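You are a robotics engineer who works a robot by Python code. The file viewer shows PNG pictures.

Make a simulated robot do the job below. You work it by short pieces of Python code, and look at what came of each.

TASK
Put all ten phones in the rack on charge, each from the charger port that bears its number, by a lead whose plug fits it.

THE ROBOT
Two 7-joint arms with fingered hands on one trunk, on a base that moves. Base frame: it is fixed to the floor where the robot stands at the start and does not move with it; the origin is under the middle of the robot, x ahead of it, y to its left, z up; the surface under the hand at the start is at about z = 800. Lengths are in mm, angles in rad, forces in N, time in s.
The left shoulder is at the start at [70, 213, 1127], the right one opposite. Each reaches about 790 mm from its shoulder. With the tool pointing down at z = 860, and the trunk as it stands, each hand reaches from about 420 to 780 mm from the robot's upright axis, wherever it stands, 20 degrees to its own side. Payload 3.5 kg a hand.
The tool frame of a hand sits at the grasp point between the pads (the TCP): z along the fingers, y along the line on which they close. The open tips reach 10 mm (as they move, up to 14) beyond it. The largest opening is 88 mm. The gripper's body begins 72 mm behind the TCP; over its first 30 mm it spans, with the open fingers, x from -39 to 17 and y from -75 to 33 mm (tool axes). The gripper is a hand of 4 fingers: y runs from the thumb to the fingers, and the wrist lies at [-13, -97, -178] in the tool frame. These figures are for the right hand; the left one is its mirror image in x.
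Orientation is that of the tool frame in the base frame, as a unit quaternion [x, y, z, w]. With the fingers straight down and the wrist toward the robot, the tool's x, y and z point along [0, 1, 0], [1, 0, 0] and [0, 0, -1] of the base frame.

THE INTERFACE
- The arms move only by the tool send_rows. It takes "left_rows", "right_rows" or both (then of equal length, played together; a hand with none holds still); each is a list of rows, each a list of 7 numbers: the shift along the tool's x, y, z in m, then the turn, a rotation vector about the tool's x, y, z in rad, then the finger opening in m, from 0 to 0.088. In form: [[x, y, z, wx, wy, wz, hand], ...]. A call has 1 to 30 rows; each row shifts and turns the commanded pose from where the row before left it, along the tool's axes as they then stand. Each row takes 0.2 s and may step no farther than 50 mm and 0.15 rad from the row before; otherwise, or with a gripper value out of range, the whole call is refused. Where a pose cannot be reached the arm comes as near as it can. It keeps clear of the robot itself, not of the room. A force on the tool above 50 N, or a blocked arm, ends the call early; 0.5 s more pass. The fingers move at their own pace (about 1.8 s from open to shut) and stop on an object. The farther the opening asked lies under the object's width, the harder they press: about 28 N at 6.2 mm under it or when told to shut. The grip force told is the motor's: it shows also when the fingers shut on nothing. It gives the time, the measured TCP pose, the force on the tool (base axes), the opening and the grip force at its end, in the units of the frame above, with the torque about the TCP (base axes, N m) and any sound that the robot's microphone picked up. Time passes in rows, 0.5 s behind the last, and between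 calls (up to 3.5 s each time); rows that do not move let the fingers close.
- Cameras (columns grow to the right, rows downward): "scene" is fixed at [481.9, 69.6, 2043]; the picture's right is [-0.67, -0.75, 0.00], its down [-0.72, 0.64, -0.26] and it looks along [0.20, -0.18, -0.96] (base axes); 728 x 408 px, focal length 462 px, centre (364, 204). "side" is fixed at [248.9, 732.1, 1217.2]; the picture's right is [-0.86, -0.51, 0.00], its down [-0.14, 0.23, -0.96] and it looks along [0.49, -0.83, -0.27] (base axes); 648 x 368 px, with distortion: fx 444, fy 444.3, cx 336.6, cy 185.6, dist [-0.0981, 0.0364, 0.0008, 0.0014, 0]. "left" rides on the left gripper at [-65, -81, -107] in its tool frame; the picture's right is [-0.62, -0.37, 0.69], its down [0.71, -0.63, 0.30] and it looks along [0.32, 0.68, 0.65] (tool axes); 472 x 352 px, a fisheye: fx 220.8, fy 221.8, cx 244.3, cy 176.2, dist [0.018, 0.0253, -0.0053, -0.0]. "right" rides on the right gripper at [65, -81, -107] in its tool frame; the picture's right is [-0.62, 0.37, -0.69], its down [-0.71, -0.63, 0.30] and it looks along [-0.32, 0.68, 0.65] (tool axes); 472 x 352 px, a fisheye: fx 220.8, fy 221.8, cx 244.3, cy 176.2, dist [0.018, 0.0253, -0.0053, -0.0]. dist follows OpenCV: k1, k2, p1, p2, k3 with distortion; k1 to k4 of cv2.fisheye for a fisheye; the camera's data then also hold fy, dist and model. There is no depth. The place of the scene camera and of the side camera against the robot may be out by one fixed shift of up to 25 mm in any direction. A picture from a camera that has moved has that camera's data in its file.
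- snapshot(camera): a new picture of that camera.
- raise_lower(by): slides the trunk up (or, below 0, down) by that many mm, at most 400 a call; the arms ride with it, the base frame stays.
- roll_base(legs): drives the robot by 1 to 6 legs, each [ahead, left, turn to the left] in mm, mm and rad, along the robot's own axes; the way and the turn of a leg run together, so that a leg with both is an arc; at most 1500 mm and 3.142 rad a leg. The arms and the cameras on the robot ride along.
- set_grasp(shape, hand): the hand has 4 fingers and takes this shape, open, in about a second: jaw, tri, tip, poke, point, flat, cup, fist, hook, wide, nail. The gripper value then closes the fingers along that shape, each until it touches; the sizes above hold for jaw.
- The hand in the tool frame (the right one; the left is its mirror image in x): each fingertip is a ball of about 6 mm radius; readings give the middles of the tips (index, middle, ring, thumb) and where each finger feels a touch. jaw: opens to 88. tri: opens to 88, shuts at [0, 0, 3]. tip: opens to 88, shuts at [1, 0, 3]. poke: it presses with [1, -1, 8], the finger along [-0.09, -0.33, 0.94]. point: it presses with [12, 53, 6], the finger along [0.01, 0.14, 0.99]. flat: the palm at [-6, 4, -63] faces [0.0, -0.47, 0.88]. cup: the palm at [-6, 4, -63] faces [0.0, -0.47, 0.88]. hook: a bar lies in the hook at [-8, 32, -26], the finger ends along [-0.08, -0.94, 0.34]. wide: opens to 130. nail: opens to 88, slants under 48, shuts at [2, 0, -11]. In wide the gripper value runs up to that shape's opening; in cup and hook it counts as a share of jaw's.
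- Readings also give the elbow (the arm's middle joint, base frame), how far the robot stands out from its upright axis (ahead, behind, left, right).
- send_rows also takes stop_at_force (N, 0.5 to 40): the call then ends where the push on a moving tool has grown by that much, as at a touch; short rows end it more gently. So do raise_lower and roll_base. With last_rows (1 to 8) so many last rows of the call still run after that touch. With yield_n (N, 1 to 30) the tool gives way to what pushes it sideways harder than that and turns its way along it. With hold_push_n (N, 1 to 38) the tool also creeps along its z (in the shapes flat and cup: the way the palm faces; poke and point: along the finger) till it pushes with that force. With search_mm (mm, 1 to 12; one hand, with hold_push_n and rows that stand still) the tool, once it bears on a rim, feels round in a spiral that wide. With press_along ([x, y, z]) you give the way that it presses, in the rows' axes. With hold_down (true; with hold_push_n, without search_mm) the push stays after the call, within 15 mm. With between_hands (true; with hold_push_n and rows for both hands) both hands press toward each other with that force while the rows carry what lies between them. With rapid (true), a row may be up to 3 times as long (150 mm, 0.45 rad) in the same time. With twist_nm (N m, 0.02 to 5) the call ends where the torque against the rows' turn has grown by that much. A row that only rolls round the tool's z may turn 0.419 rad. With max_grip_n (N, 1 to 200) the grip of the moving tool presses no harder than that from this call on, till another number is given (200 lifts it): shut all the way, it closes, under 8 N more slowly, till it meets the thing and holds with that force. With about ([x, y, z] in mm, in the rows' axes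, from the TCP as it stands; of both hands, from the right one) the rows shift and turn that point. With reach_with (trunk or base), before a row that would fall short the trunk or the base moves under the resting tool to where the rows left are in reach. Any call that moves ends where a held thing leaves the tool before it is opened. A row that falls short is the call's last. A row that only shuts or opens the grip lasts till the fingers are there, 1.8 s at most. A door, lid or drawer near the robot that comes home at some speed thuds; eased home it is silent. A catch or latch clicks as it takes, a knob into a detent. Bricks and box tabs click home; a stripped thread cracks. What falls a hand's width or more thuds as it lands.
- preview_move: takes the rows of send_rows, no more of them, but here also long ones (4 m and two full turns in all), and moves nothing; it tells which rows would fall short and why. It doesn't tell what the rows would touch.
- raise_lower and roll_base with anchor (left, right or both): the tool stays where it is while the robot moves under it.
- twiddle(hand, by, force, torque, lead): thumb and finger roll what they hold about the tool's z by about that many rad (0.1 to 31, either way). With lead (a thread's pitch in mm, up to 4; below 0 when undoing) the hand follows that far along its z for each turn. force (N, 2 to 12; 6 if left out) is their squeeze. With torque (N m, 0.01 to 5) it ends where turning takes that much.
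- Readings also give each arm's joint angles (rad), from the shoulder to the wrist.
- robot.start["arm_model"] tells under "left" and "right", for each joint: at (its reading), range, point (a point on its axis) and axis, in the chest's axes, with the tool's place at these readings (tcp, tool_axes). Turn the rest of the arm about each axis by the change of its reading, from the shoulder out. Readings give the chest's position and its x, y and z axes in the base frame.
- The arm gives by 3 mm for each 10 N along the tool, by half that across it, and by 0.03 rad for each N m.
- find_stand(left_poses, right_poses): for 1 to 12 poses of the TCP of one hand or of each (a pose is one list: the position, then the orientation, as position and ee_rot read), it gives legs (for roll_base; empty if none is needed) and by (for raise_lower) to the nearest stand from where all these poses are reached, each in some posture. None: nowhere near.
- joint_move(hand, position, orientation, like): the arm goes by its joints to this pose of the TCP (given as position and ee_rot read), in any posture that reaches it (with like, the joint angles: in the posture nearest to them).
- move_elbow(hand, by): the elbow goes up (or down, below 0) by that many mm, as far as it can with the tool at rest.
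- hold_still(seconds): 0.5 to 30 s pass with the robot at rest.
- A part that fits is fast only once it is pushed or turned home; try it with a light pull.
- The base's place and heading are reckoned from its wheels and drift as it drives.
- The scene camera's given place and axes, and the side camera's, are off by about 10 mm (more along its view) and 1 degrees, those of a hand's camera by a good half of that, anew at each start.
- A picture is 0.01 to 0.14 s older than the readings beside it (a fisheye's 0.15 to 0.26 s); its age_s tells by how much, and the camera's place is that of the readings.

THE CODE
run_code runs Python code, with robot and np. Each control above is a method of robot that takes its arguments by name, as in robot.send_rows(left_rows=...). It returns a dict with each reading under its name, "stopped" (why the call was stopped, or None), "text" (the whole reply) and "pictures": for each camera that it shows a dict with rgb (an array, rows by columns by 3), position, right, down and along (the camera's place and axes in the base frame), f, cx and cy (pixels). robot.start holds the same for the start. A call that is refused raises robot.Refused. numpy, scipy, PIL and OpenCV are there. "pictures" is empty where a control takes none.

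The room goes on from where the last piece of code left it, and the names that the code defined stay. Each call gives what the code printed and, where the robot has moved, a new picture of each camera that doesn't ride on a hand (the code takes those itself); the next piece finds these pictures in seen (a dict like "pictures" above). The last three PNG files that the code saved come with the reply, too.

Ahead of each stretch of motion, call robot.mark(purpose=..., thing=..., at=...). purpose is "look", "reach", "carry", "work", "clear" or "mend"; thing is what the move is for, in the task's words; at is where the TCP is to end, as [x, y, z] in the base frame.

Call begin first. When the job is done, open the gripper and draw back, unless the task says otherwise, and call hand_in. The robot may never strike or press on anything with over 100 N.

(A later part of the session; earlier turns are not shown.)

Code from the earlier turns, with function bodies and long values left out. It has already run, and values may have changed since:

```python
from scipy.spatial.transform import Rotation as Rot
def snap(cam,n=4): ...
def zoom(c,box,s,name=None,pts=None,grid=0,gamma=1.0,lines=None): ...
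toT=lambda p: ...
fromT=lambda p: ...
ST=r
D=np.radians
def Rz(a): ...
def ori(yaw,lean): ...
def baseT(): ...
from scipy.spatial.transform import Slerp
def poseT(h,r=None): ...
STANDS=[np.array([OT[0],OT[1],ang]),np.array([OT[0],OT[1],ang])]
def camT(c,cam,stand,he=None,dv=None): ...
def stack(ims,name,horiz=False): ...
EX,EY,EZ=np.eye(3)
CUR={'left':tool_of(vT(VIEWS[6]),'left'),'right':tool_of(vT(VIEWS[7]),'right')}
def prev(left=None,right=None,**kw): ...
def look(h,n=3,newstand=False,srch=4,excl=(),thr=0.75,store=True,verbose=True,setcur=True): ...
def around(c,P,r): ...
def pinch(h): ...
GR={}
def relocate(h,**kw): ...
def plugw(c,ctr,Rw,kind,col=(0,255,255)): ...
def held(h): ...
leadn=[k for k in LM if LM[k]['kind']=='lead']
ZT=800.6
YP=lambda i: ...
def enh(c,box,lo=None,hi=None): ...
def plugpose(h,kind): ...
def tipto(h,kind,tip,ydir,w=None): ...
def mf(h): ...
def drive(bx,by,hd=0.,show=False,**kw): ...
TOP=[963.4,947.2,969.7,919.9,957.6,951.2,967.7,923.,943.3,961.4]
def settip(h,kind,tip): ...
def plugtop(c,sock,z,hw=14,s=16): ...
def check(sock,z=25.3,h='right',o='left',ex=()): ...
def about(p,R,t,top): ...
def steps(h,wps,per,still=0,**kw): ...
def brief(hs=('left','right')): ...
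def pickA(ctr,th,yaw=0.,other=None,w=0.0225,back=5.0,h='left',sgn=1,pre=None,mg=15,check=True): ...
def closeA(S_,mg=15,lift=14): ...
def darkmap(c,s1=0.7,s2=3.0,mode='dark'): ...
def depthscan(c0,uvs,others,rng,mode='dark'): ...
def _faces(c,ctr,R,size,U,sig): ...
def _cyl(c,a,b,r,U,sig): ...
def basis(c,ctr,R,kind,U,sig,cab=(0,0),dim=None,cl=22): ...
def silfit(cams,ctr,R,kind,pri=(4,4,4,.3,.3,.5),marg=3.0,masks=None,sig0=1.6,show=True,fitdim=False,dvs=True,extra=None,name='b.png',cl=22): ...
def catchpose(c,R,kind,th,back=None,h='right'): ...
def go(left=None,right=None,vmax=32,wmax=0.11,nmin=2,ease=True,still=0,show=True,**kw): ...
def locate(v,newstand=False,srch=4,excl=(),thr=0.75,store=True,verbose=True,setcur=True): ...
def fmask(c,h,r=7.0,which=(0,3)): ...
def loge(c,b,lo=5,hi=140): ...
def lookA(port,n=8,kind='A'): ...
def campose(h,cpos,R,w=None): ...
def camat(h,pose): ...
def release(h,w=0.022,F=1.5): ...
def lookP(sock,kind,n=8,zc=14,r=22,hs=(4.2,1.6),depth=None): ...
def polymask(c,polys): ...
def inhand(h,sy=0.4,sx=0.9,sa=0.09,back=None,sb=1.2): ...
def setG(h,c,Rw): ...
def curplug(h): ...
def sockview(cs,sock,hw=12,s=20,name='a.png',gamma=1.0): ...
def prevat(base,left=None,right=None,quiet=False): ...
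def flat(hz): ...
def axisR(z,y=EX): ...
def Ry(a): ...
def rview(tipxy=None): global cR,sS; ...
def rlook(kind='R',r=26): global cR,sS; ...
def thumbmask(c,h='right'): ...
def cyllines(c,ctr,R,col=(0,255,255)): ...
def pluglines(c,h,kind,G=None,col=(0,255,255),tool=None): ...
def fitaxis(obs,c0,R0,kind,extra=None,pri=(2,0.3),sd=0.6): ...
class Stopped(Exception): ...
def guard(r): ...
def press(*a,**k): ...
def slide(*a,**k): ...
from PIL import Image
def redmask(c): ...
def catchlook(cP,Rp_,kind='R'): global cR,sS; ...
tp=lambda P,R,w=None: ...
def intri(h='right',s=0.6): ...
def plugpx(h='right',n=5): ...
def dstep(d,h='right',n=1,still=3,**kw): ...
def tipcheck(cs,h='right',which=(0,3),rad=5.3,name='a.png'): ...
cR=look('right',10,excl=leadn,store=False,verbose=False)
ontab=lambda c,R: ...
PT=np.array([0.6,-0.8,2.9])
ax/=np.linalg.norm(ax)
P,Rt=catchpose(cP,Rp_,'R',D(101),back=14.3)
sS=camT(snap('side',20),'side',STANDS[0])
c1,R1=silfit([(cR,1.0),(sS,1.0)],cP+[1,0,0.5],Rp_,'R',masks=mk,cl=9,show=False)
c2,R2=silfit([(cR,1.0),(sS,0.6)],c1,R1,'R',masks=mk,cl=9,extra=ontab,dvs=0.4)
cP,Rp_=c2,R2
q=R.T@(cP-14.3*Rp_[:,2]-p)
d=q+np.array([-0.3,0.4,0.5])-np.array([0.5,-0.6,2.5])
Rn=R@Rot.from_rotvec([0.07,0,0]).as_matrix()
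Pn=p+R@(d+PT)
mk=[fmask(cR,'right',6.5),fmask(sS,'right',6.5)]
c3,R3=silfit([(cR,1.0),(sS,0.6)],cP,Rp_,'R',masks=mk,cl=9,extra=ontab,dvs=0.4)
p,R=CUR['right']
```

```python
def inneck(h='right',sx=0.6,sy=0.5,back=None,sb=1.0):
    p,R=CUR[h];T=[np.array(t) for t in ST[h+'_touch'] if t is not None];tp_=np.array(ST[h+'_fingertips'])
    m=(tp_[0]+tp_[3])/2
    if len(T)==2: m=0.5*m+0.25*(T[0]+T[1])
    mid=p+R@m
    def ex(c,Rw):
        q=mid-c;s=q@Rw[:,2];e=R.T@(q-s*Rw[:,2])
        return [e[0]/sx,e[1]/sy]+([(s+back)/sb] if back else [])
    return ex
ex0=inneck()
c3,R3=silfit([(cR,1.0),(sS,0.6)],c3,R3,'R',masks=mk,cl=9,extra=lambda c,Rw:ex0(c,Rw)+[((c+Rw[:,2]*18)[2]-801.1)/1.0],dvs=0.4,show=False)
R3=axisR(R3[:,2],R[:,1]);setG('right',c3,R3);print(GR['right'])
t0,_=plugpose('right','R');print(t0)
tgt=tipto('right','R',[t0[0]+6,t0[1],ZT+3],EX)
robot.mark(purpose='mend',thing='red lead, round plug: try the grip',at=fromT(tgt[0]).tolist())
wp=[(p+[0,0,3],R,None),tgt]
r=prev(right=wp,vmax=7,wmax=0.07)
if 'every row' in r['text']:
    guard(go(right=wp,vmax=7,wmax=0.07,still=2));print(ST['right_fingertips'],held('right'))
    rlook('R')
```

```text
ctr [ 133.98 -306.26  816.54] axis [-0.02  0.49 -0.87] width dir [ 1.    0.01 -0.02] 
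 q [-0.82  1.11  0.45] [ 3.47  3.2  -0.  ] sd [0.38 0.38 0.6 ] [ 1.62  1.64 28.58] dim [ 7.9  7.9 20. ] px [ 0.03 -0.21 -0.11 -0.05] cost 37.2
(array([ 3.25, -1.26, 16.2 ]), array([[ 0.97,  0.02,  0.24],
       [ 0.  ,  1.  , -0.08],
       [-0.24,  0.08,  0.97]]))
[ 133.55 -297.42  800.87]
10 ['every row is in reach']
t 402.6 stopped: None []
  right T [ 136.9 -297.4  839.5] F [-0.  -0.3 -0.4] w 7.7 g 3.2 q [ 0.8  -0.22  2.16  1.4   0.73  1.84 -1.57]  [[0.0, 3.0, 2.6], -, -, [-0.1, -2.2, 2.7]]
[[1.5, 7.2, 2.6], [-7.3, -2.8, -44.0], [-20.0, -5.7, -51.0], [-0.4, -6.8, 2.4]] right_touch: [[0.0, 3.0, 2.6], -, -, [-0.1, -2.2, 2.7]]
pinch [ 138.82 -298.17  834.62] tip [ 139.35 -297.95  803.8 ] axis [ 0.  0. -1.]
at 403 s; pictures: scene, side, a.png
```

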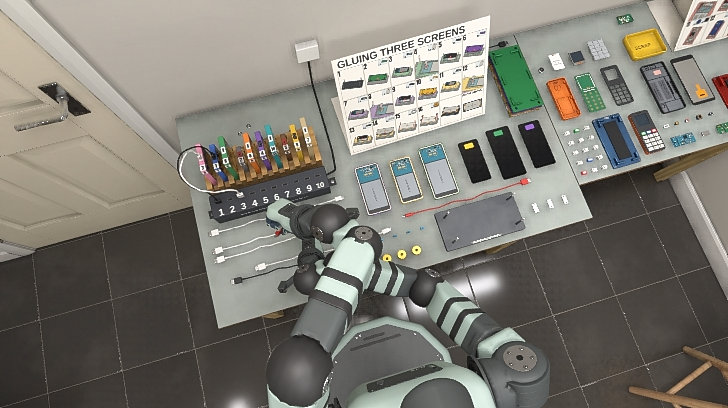

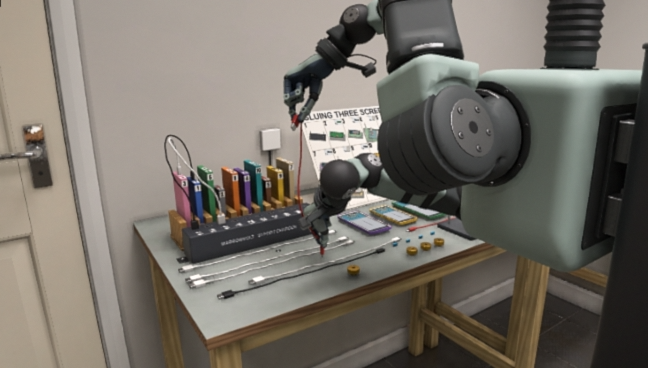

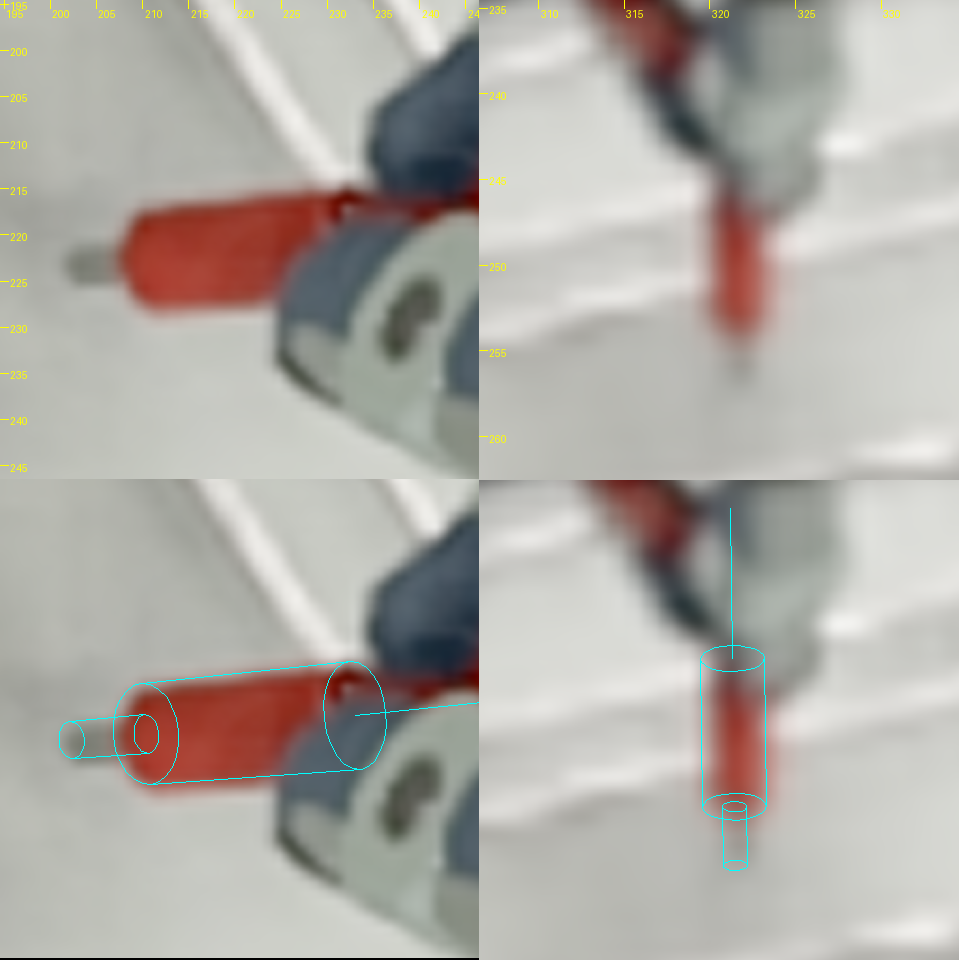

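```python
print('elbow',toT(np.array(ST['right_elbow'])))
def plugpx(h='right',n=5,box=(198,210,226,236)):
    c=snap(h,n);x0,y0,x1,y1=box;a=redmask(c);b=a[y0:y1,x0:x1];m=np.clip((b-b.max()*0.35)/(b.max()*0.3),0,1)
    cols=m.sum(0);u=x0+np.interp(4.0,np.maximum.accumulate(cols)+1e-6*np.arange(len(cols)),np.arange(len(cols)));k=min(int(round(u-x0+4)),x1-x0-1);v=y0+(m[:,k]*np.arange(y1-y0)).sum()/max(m[:,k].sum(),1e-6)
    return np.round([u,v],2),c
print(plugpx()[0])
r=dstep([0,0,-5],n=3,stop_at_force=1.5)
print(plugpose('right','R')[0])
r=dstep([0,0,-1.0])
```

```text
elbow [ -68.05 -523.74  942.3 ]
[208.22 223.  ]
t 404.4 stopped stopped in row 6 (right hand): the force [] cmd [ 0.  0. -5.] read [-0.31 -0.05 -4.1 ] F [-0.28 -0.47  1.19] g 3.1 right_touch: [[0.2, 2.8, 4.0], -, -, [0.5, -2.3, 3.4]]
   tips [1.5, 7.2, 2.6] [-7.3, -2.8, -44.0] [-0.4, -6.8, 2.4] w  px [208.63 222.63]
[ 139.35 -297.95  799.7 ]
t 405.3 stopped None [] cmd [ 0.  0. -1.] read [ 1.83  1.03 -0.7 ] F [0.09 0.15 2.21] g 2.6 right_touch: [[0.9, 3.0, 3.3], -, -, [-0.5, -2.2, 2.9]]
   tips [1.5, 7.2, 2.6] [-7.3, -2.8, -44.0] [-0.4, -6.8, 2.4] w  px [209.23 222.96]
at 405 s; pictures: scene, side
```

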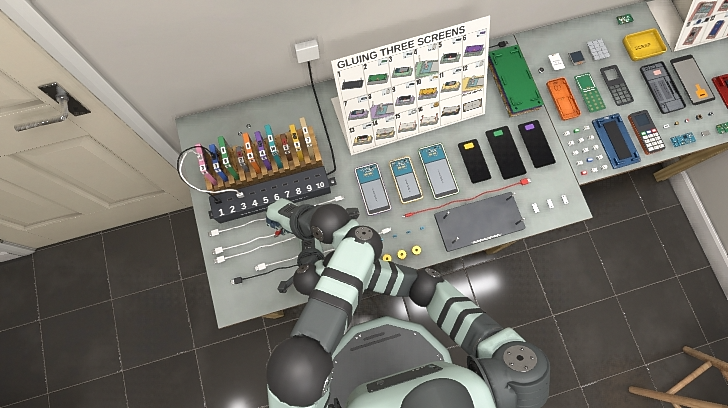

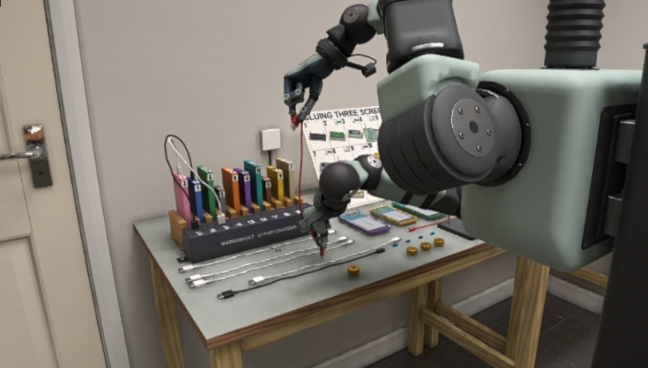

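```python
for k in range(5):
    r=dstep([0,0,-1.3],still=3,max_grip_n=4)
    F=mf('right');px=plugpx()[0]
    if F[2]>11.5 or abs(px[1]-223)>2 or px[0]>213 or np.hypot(*F[:2])>0.25*F[2]+0.6: break
rlook('R')
```

```text
t 406.2 stopped None [] cmd [ 0.   0.  -1.3] read [ 0.76 -0.18 -1.  ] F [-0.08  0.05  3.35] g 3.9 right_touch: [[0.8, 3.4, 3.0], -, -, [0.1, -1.9, 3.8]]
   tips [2.0, 7.4, 2.3] [-6.6, -3.0, -46.7] [0.2, -7.3, 0.9] w  px [210.07 223.05]
t 407.1 stopped None [] cmd [ 0.   0.  -1.3] read [-0.31  0.4  -0.4 ] F [-0.46 -0.23  5.23] g 4.2 right_touch: [[0.9, 4.2, 4.1], -, -, [-0.4, -1.6, 3.6]]
   tips [2.0, 7.4, 2.3] [-6.6, -3.0, -46.7] [0.2, -7.3, 0.9] w  px [210.91 222.83]
t 408.0 stopped None [] cmd [ 0.   0.  -1.3] read [-1.92 -1.3  -0.4 ] F [-0.33  0.42  7.31] g 4.2 right_touch: [[1.2, 3.5, 3.6], -, -, [0.4, -2.7, 4.3]]
   tips [2.0, 7.4, 2.3] [-6.6, -3.0, -46.7] [0.2, -6.0, 1.3] w  px [211.03 222.51]
t 408.9 stopped None [] cmd [ 0.   0.  -1.3] read [-0.63  1.47 -0.4 ] F [0.07 0.15 9.1 ] g 4.2 right_touch: [[1.0, 4.6, 3.6], -, -, [0.2, -3.3, 4.4]]
   tips [1.8, 8.3, 2.2] [-6.6, -3.0, -46.7] [0.2, -6.0, 1.3] w  px [212.26 222.76]
t 409.8 stopped None [] cmd [ 0.   0.  -1.3] read [ 0.04  0.13 -0.4 ] F [-0.31  0.78 11.25] g 4.4 right_touch: [[1.2, 4.8, 3.8], -, -, [0.1, -3.4, 4.5]]
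   tips [1.8, 8.3, 2.2] [-6.6, -3.0, -46.7] [0.2, -6.0, 1.3] w  px [212.55 222.94]
pinch [ 138.81 -296.41  827.67] tip [ 139.49 -296.06  796.85] axis [ 0.01  0.01 -1.  ]
at 410 s; pictures: scene, side, a.png
```

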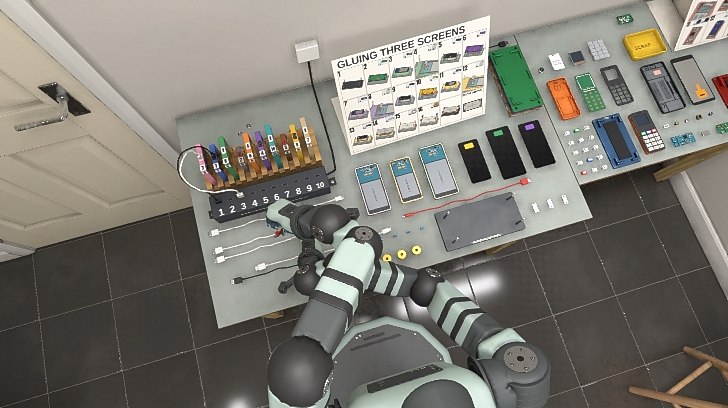

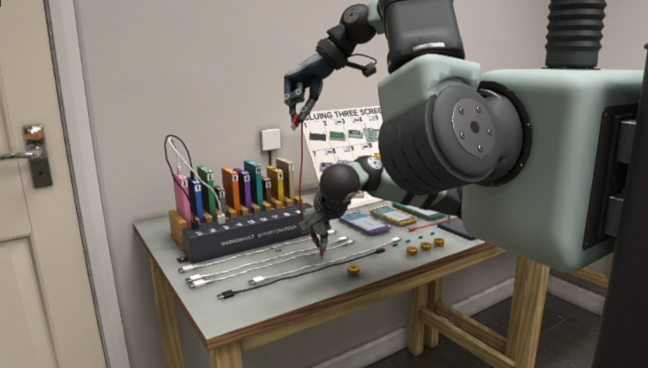

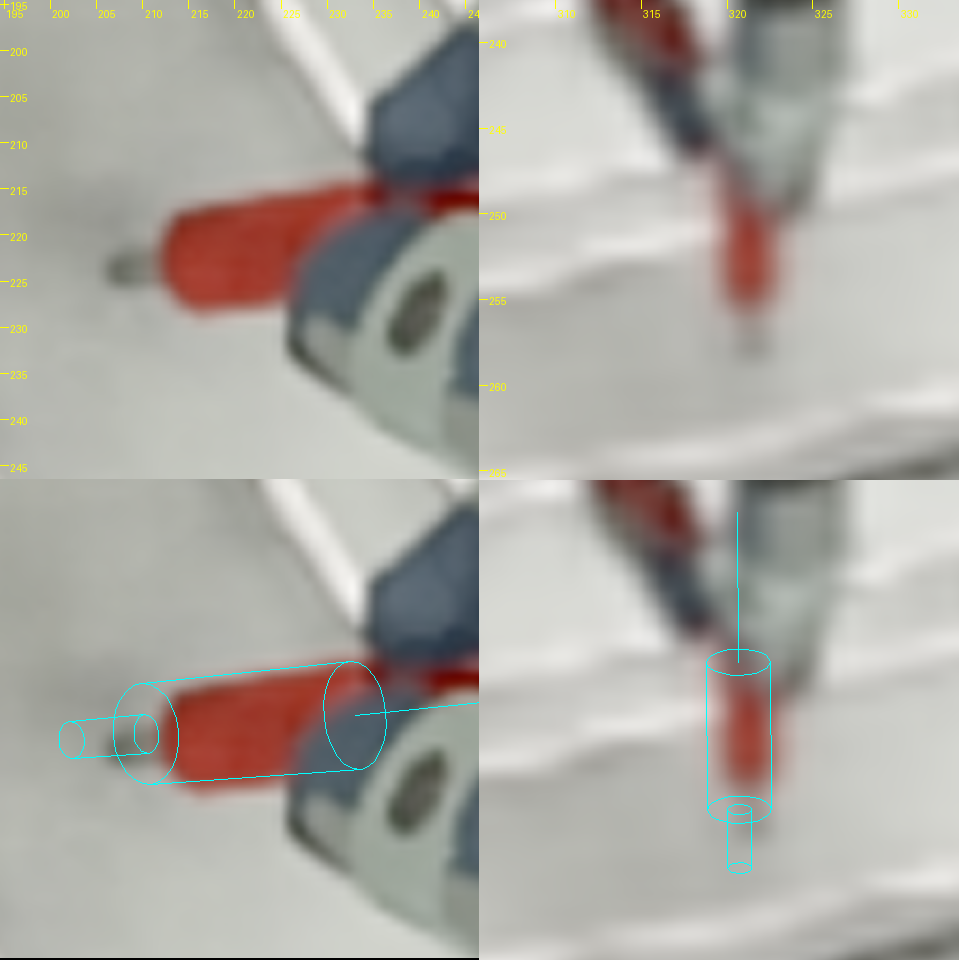

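```python
sock=np.array([400,YP(4),TOP[3]]);print(sock)
for cx in (180,200,215):
    Lobs=campose('left',[cx,-152,1025],ori(D(45),D(-38)));o,Rp=GR['left'];print(cx,'TCP',Lobs[0],'A centre',Lobs[0]+Lobs[1]@o,'A axis',(Lobs[1]@Rp)[:,2],'wrist',Lobs[0]+Lobs[1]@np.array([13,-97,-178]))
Rh=tipto('right','R',sock+[0,0,10],EX);print(Rh[0],Rh[1],'cam',Rh[0]+Rh[1]@np.array([69,-89,-115]),'wrist',Rh[0]+Rh[1]@np.array([-13,-97,-178]))
for b in [(-282,-190),(-282,-160),(-282,-130)]:
    Lobs=campose('left',[190,-152,1025],ori(D(45),D(-38)))
    prevat(b,left=[Lobs,Lobs],right=[tipto('right','R',sock+[0,0,70],EX),tipto('right','R',sock+[0,0,-8],EX)])
```

```text
[ 400.   -170.02  919.9 ]
180 TCP [ 250.14 -102.91  901.23] A centre [ 252.01 -104.64  895.05] A axis [ 0.22 -0.22 -0.95] wrist [  96.81  -86.76 1033.5 ]
200 TCP [ 270.14 -102.91  901.23] A centre [ 272.01 -104.64  895.05] A axis [ 0.22 -0.22 -0.95] wrist [ 116.81  -86.76 1033.5 ]
215 TCP [ 285.14 -102.91  901.23] A centre [ 287.01 -104.64  895.05] A axis [ 0.22 -0.22 -0.95] wrist [ 131.81  -86.76 1033.5 ]
[ 399.86 -169.25  964.45] [[ 0.02  1.    0.08]
 [ 0.97  0.   -0.24]
 [-0.24  0.08 -0.97]] cam [ 303.14  -74.44 1051.41] wrist [ 288.3  -138.72 1131.44]
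(-282, -190) 17 ['left hand would fall short: row 3, 4 (row 3: the arm would meet the other arm; short by 18.0 mm and 0.052 rad; the last pose is in reach with the trunk moved by -100.0 mm; with reach_with the robot looks for a place from which the rows are in reach)', 'right hand would fall short: row 3, 4 (row 3: the arm would meet the other arm; short by 32.0 mm and 0.0 rad; another posture of the arm reaches the last pose; with reach_with the robot looks for a place from which the rows are in reach)']
(-282, -160) 17 ['left hand would fall short: row 3, 4 (row 3: the arm would meet the other arm; short by 19.0 mm and 0.052 rad; the last pose is in reach with the trunk moved by -100.0 mm; with reach_with the robot looks for a place from which the rows are in reach)', 'right hand would fall short: row 3, 4 (row 3: the arm would meet the other arm; short by 33.0 mm and 0.0 rad; another posture of the arm reaches the last pose; with reach_with the robot looks for a place from which the rows are in reach)']
(-282, -130) 17 ['left hand would fall short: row 3, 4 (row 3: the arm would meet the other arm; short by 20.0 mm and 0.052 rad; the last pose is in reach with the trunk moved by -100.0 mm; with reach_with the robot looks for a place from which the rows are in reach)', 'right hand would fall short: row 3, 4, 17 (row 3: the arm would meet the other arm; short by 35.0 mm and 0.0 rad; another posture of the arm reaches the last pose; with reach_with the robot looks for a place from which the rows are in reach)']
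at 410 s; pictures: scene, side
```

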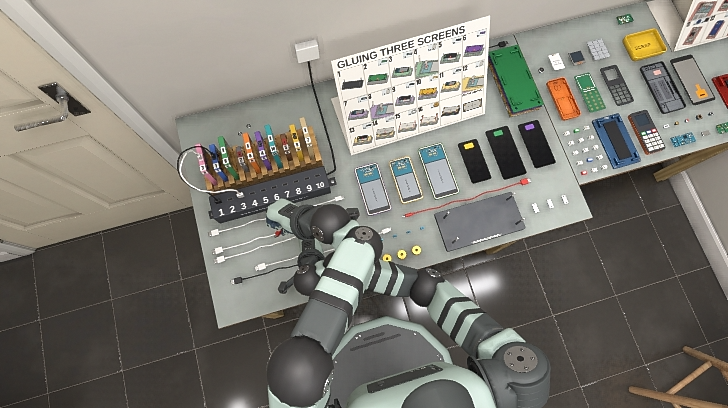

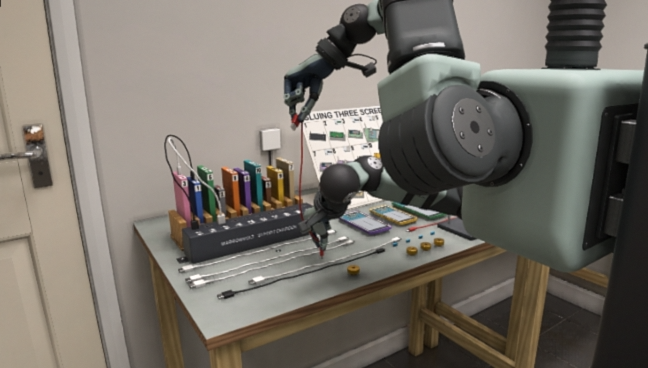

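```python
b0=baseT();bt=np.array([-282,-185.]);off=np.r_[bt-b0[:2],0];print(b0,off)
Lobs=campose('left',[178,-152,1028],ori(D(45),D(-38)))
Rh=tipto('right','R',sock+[-4,0,72],EX)
Rl=CUR['left'][1];pr,Rr=CUR['right']
def mid(Ra,Rb,t): return Slerp([0,1],Rot.from_matrix([Ra,Rb]))(t).as_matrix()
WL=[(np.array([128,-200,1098.]),mid(Rl,Lobs[1],0.15),None),(np.array([120,-160,1040.]),mid(Rl,Lobs[1],0.5),None),(np.array([140,-230,960.]),mid(Rl,Lobs[1],0.85),None),(Lobs[0]-off,Lobs[1],None)]
WR=[(pr+[4,-5,25],Rr,None),(np.array([190,-335,905.]),Rr,None),(np.array([270,-375,1000.]),Rr,None),(Rh[0]-off,Rh[1],None)]
for a,b in zip(WL,WR): print(np.linalg.norm(a[0]-b[0]).round(),end=' ')
r=prev(left=WL,right=WR,vmax=26,wmax=0.09)
```

```text
[-351.85 -401.89   -0.  ] [ 69.85 216.89   0.  ]
262.0 232.0 199.0 203.0 18 ['every row is in reach']
at 410 s; pictures: scene, side
```

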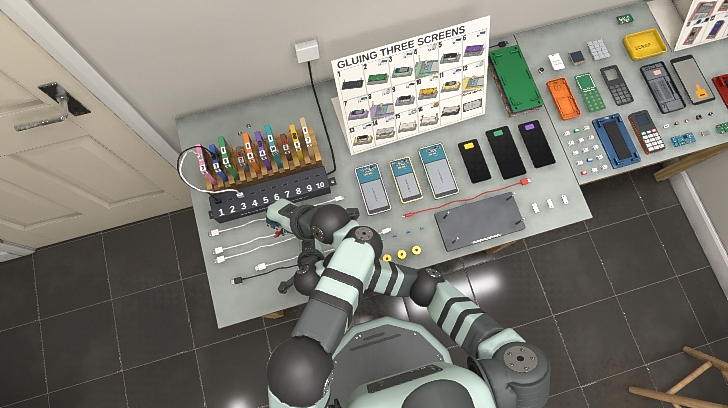

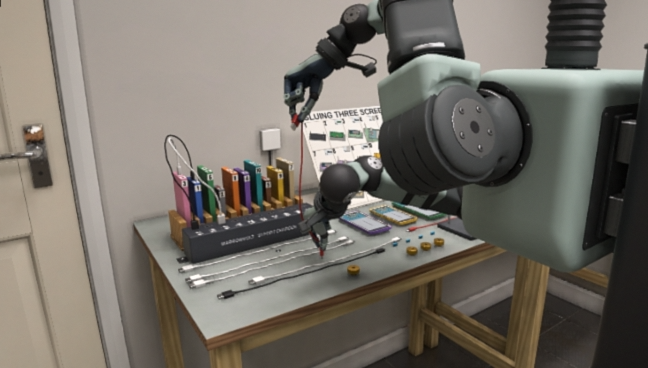

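```python
robot.mark(purpose='carry',thing='red lead to phone 2',at=fromT(Rh[0]).tolist())
guard(go(left=WL,right=WR,vmax=26,wmax=0.09,still=1))
print(held('right'),held('left'),plugpx()[0])
cR=snap('right',4);cL=snap('left',4)
stack([Image.fromarray(np.clip(c['rgb'],0,255).astype(np.uint8)).resize((708,528),Image.BICUBIC) for c in (cL,cR)],'a.png',True)
```

```text
t 414.8 stopped: None []
  left T [ 178.4 -322.4  906.5] F [ 0.5  0.  -0.5] w 3.4 g 18.2 q [2.19 0.06 0.69 2.1  0.95 0.63 1.38]  [[-2.4, 3.6, 2.7], -, -, [-1.3, -3.9, 2.6]]
  right T [ 326.1 -387.9 1022.2] F [-0.1 -0.3 -0.2] w 8.4 g 4.3 q [ 1.33 -0.23  2.54  0.85  0.29  1.57 -2.4 ]  [[1.3, 3.5, 3.8], -, -, [0.2, -2.1, 2.9]]
right_touch: [[1.3, 3.5, 3.8], -, -, [0.2, -2.1, 2.9]] left_touch: [[-2.4, 3.6, 2.7], -, -, [-1.3, -3.9, 2.6]] [210.72 223.88]
at 415 s; pictures: scene, side, a.png
```

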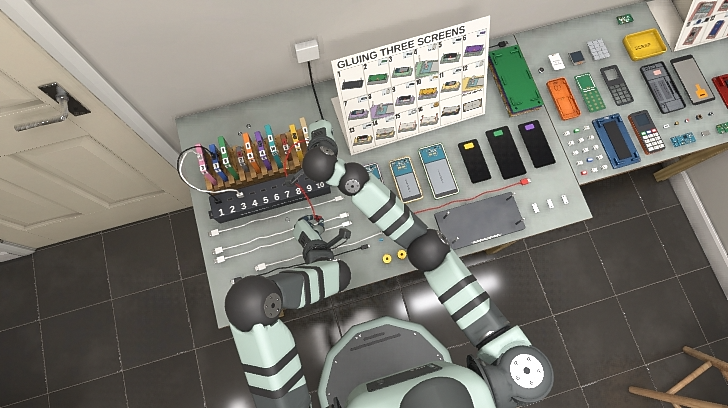

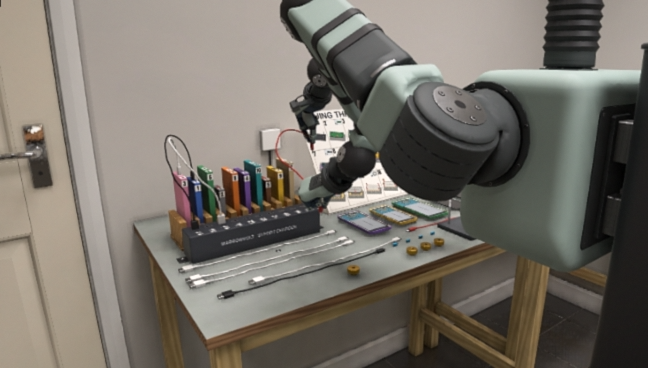

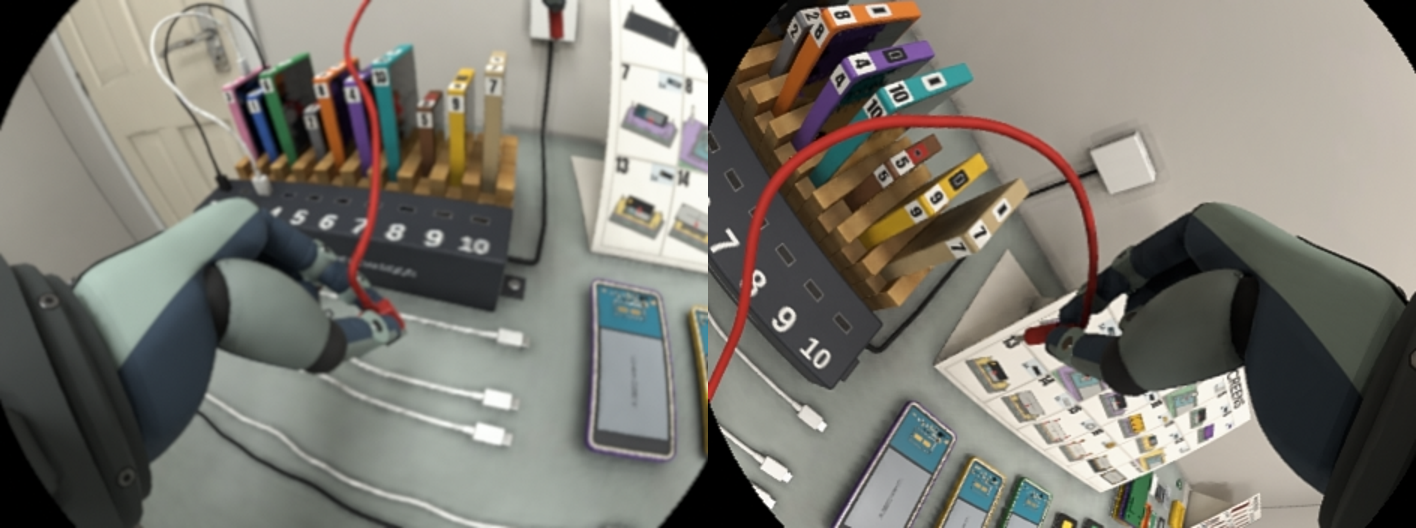

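```python
ok=prevat(bt,right=[tipto('right','R',sock+[0,0,60],EX),tipto('right','R',sock+[0,0,-10],EX)])
print([ (j['range']) for j in robot.start['arm_model']['right']['joints']] if 'joints' in robot.start['arm_model']['right'] else robot.start['arm_model']['right'].keys())
if ok:
    guard(drive(*bt))
    cL=relocate('left',excl=leadn);cR=look('right',6,excl=leadn,store=False)
    print(held('right'),plugpx()[0],pinch('right'),pinch('left'))
    stack([Image.fromarray(np.clip(c['rgb'],0,255).astype(np.uint8)).resize((708,528),Image.BICUBIC) for c in (cL,cR)],'a.png',True)
```

```text
[-282. -185.] 2 ['every row is in reach']
dict_keys(['at', 'range', 'point', 'axis', 'slides', 'tcp', 'tool_axes'])
drive: stopped None baseT [-282.72 -183.59    0.01] []
left n 18 inl 18 med 0.21 dv [-0.52  1.79 -0.34] [-1.36 -1.72  1.59] sd [0.35 0.39 0.3 ]
baseT [-283.19 -182.53    0.01]
  pinch at [ 247.37 -105.22  902.9 ] was [ 248.24 -107.98  902.82] dR [1.85 1.36 0.96]
right n 15 inl 10 med 0.44 dv [ 1.86 -0.64 -0.98] [-0.03 -1.52 -0.06] sd [0.35 0.34 0.38]
  pinch at [ 395.27 -170.29 1016.66] was [ 394.47 -171.39 1019.08] dR [ 1.76 -2.41  1.6 ]
right_touch: [[1.3, 2.8, 2.5], -, -, [0.5, -2.0, 2.7]] [198.   226.31] [ 395.27 -170.29 1016.66] [ 247.37 -105.22  902.9 ]
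at 417 s; pictures: scene, side, a.png
```

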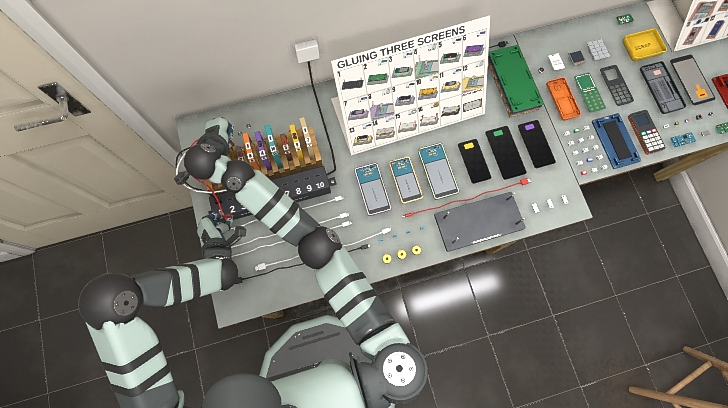

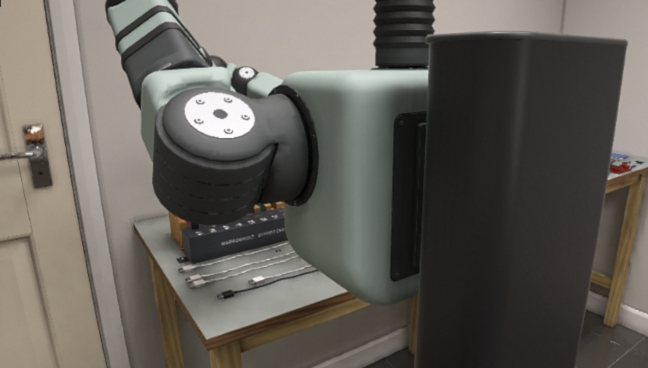

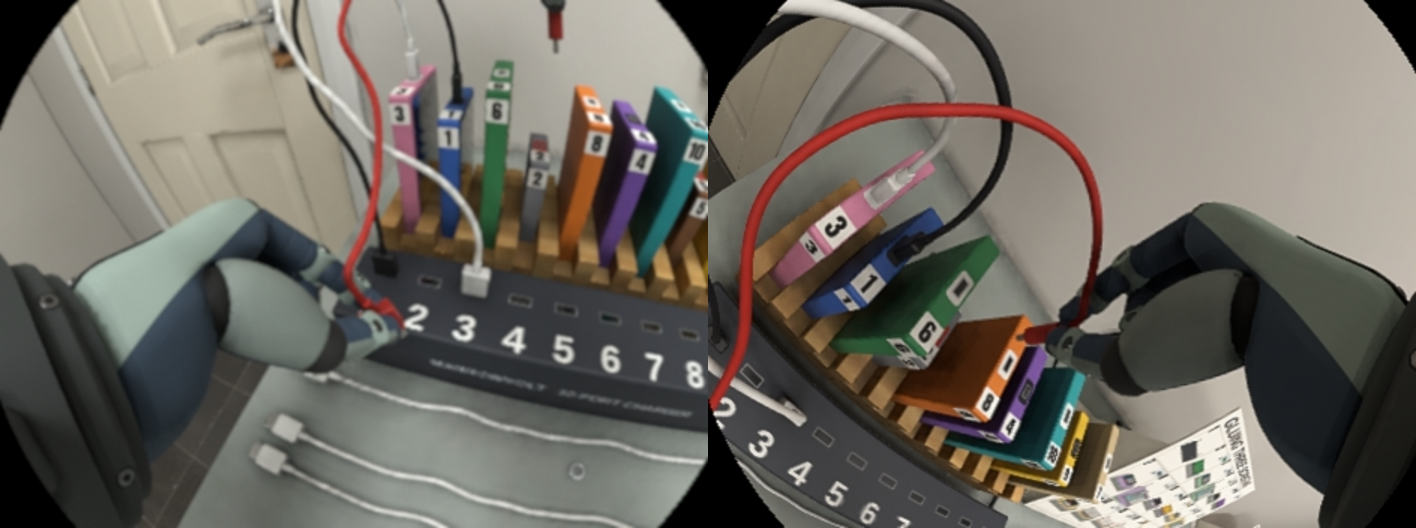

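```python
cL=look('left',8,excl=leadn,store=False,verbose=False);cR=look('right',8,excl=leadn,store=False,verbose=False)
cg,Rg=curplug('right');cg=cg-2.0*Rg[:,2]
ims=[]
for c,r_ in((cL,22),(cR,26)):
    b=around(c,cg,r_);ims.append(stack([zoom(enh(c,b),b,240/r_,grid=5),zoom(enh(c,b),b,240/r_,lines=plugw(c,cg,Rg,'R'))],None))
stack(ims,'a.png',True)
ex0=inneck(sx=1.2,sy=1.2)
c3,R3=silfit([(cR,1.0),(cL,1.0)],cg,Rg,'R',masks=[fmask(cR,'right',6.5),fmask(cL,'right',6.5)],cl=9,extra=ex0,dvs=0.3)
p,R=CUR['right'];print('tool',R.T@(c3-p),R.T@R3[:,2],'tip',c3+18*R3[:,2])
```

```text
ctr [ 395.89 -171.2  1004.82] axis [-0.01 -0.09 -1.  ] width dir [ 1.    0.   -0.01] 
 q [-0.92  0.13  0.71] [ 0.04 -4.89  0.  ] sd [0.23 0.34 0.27] [ 1.39  0.3  28.57] dim [ 7.9  7.9 20. ] px [-0.11 -0.04  0.06 -0.1 ] cost 120.4
tool [ 2.05 -1.03 15.18] [ 0.16 -0.09  0.98] tip [ 395.8  -172.81  986.89]
at 417 s; pictures: a.png, b.png
```

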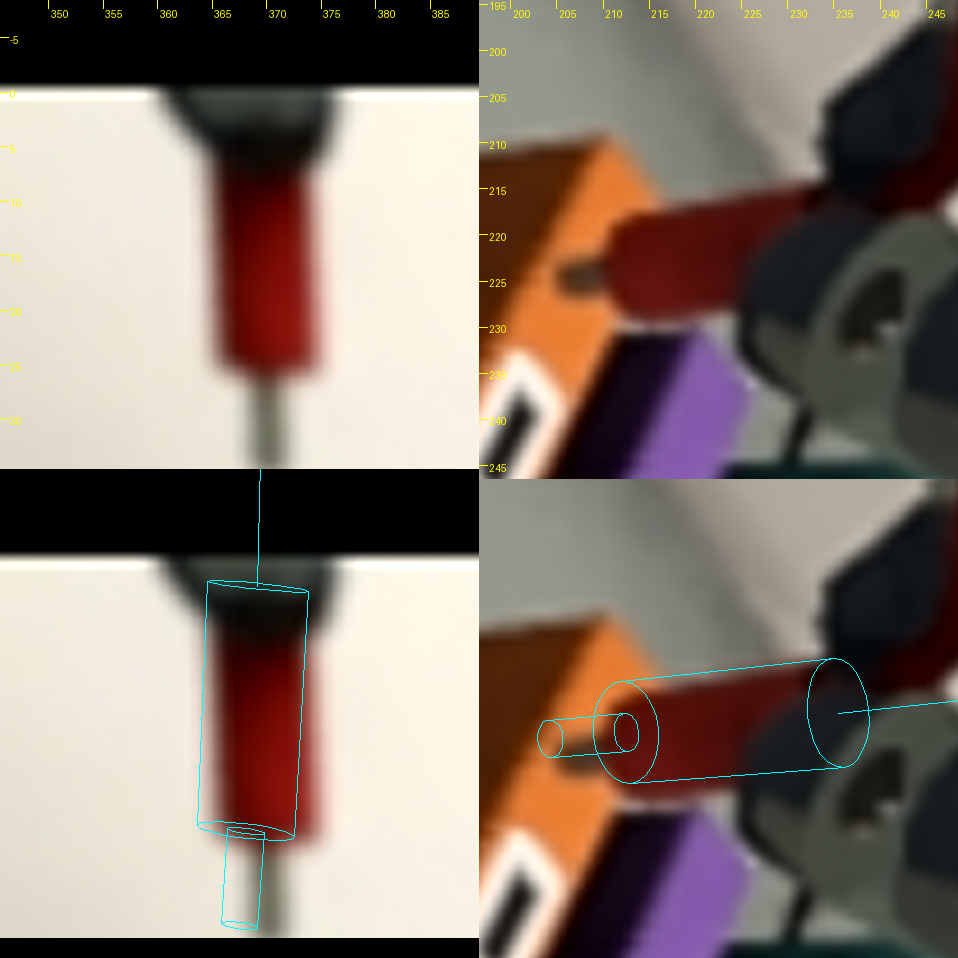

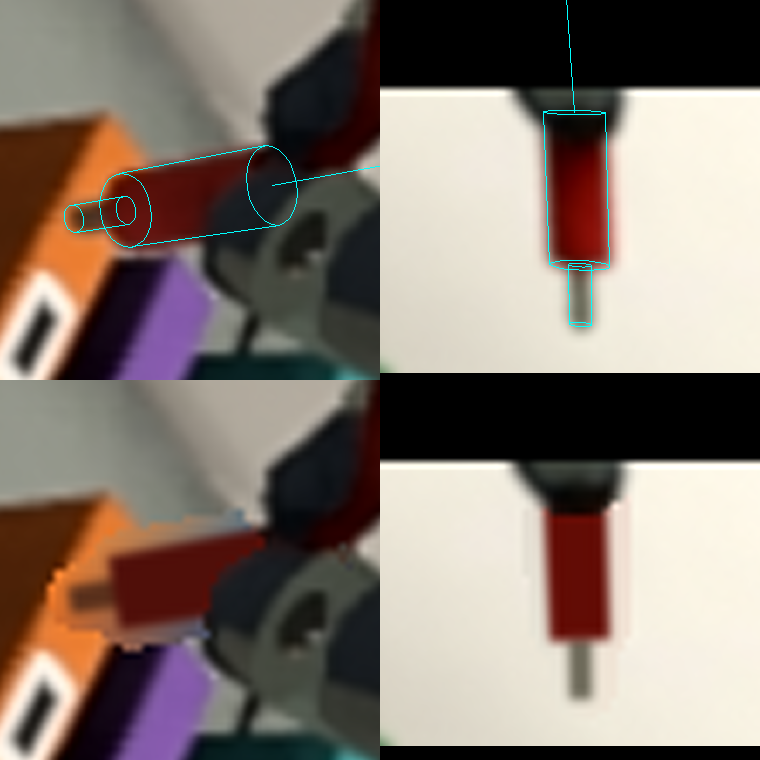

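```python
p,R=CUR['right'];setG('right',c3,axisR(R3[:,2],R[:,1]))
yd=Rz(D(10))@EX
w1=tipto('right','R',sock+[0,-1,45],yd);w2=tipto('right','R',sock+[0,0,10],yd)
print('cam',w2[0]+w2[1]@np.array([69,-89,-115]))
robot.mark(purpose='carry',thing='red lead to phone 2',at=fromT(tipto('right','R',sock+[0,0,-8],yd)[0]).tolist())
r=prev(right=[w1,w2,tipto('right','R',sock+[0,0,-12],yd)],vmax=14,wmax=0.07)
if 'every row' in r['text']:
    guard(go(right=[w1,w2],vmax=14,wmax=0.07,still=2))
    c1,c2=lookP(sock,'R',hs=(1.8,1.8))
    print(held('right'),mf('right'))
```

```text
cam [ 288.73 -101.57 1057.91]
9 ['every row is in reach']
t 420.2 stopped: None []
  right T [ 398.1 -171.1  966. ] F [ 0.1 -0.1 -0.5] w 8.4 g 3.6 q [ 1.54 -0.09  2.09  0.67  1.11  0.87 -1.46]  [[0.6, 4.3, 2.8], -, -, [-0.2, -1.9, 2.8]]
tip-sock [ 0.79  0.61 10.55] axis [-0. -0. -1.] tips [2.3, 8.0, 2.7] [-0.2, -6.8, 1.2] nlm 18 9
right_touch: [[0.6, 4.3, 2.8], -, -, [-0.2, -1.9, 2.8]] [ 0.06 -0.1  -0.52]
at 420 s; pictures: scene, side, a.png
```

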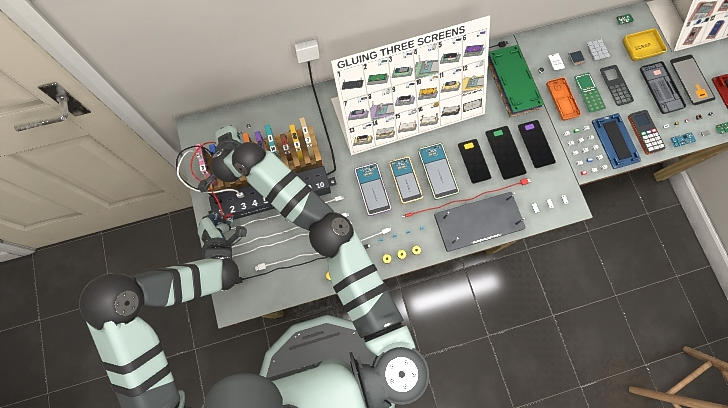

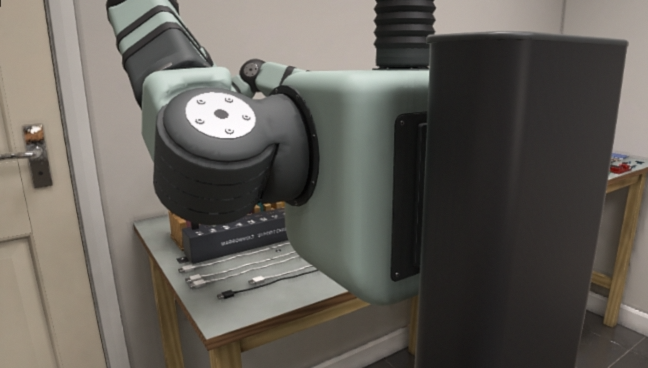

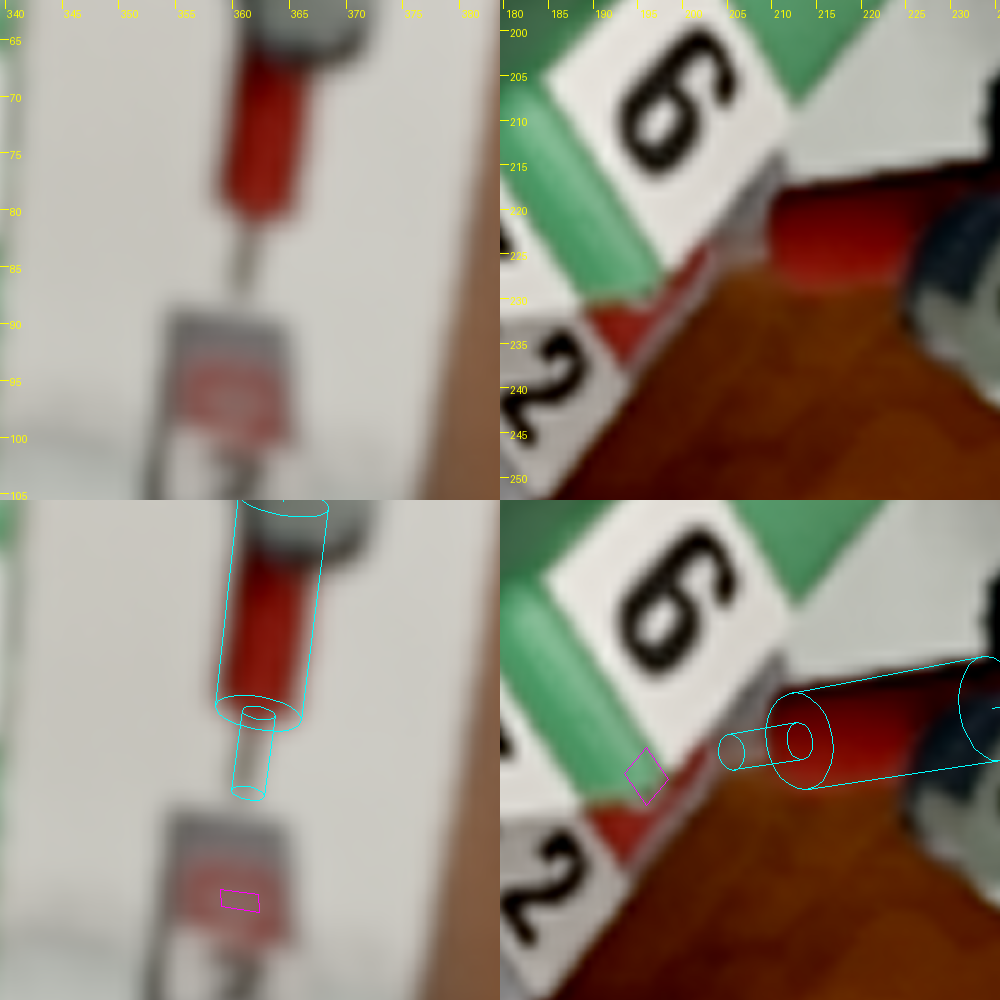

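```python
c1=look('left',16,excl=leadn,store=False,verbose=True);c2=look('right',10,excl=leadn,store=False,verbose=True)
cg,Rg=curplug('right');ex0=inneck(sx=1.2,sy=1.2)
c3,R3=silfit([(c2,1.0),(c1,1.0)],cg,Rg,'R',masks=[fmask(c2,'right',6.5),fmask(c1,'right',6.5)],cl=9,extra=ex0,dvs=0.2)
p,R=CUR['right'];print('tool',R.T@(c3-p),R.T@R3[:,2],'tip-sock',c3+18*R3[:,2]-sock)
sockview([c1,c2],sock,hw=28,s=10,name='a.png')
```

```text
left n 18 inl 18 med 0.21 dv [ 0.86  2.2  -1.03] [0.66 0.34 1.9 ] sd [0.3  0.31 0.29]
  pinch at [ 247.81 -104.38  902.69] was [ 247.8  -104.4   902.76] dR [-0.22 -0.42 -0.08]
right n 10 inl 6 med 0.57 dv [2.13 3.77 0.24] [ 0.08 -1.96  0.86] sd [0.3  0.27 0.33]
  pinch at [ 400.21 -169.69  960.03] was [ 400.21 -169.73  960.01] dR [-0.18  0.74  0.38]
ctr [ 400.83 -168.82  948.16] axis [-0.02  0.04 -1.  ] width dir [ 0.98  0.18 -0.01] 
 q [0.52 0.12 0.32] [ 0.4   2.16 -0.  ] sd [0.24 0.36 0.34] [ 1.18  0.71 27.98] dim [ 7.9  7.9 20. ] px [ 0.2   0.09 -0.28  0.16] cost 133.7
tool [ 2.62 -0.93 15.42] [ 0.19 -0.09  0.98] tip-sock [ 0.56  1.83 10.28]
at 420 s; pictures: b.png, a.png
```

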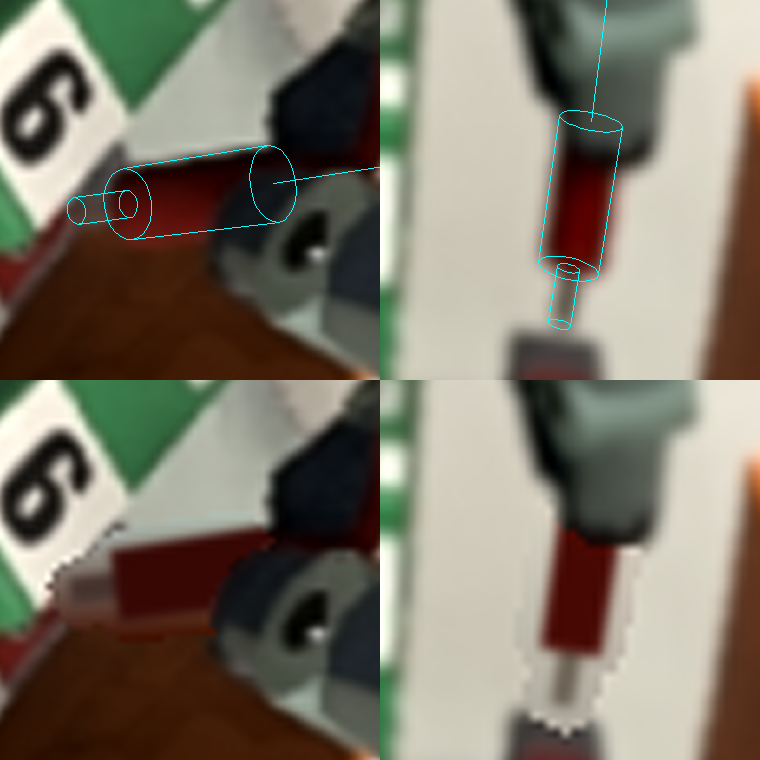

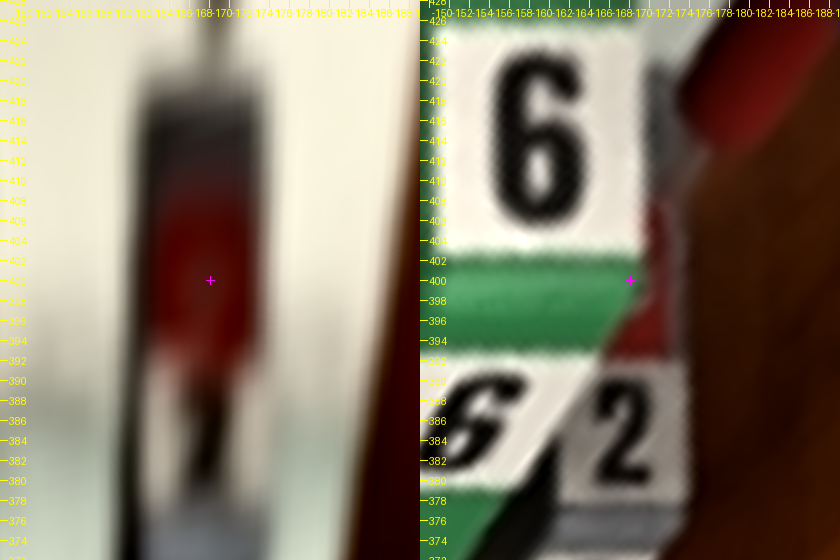

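```python
p,R=CUR['right'];setG('right',c3,axisR(R3[:,2],R[:,1]));settip('right','R',sock+[0.56,1.6,10.3])
sockR=sock+[0,0.7,0]
guard(go(right=[tipto('right','R',sockR+[0,0,2.5],yd)],vmax=3,wmax=0.03,still=3))
c1,c2=lookP(sockR,'R',hs=(1.8,1.8),zc=8,r=16,n=12)
```

```text
t 421.9 stopped: None []
  right T [ 396.9 -171.2  957.1] F [ 0.1 -0.1 -0.1] w 8.4 g 4.1 q [ 1.53 -0.1   2.06  0.68  1.1   0.89 -1.45]  [[1.4, 3.9, 2.6], -, -, [0.9, -1.6, 3.1]]
tip-sock [-0.33  1.82  2.3 ] axis [ 0.  0. -1.] tips [2.3, 8.0, 2.7] [-0.2, -6.8, 1.2] nlm 18 10
at 422 s; pictures: scene, side, a.png
```

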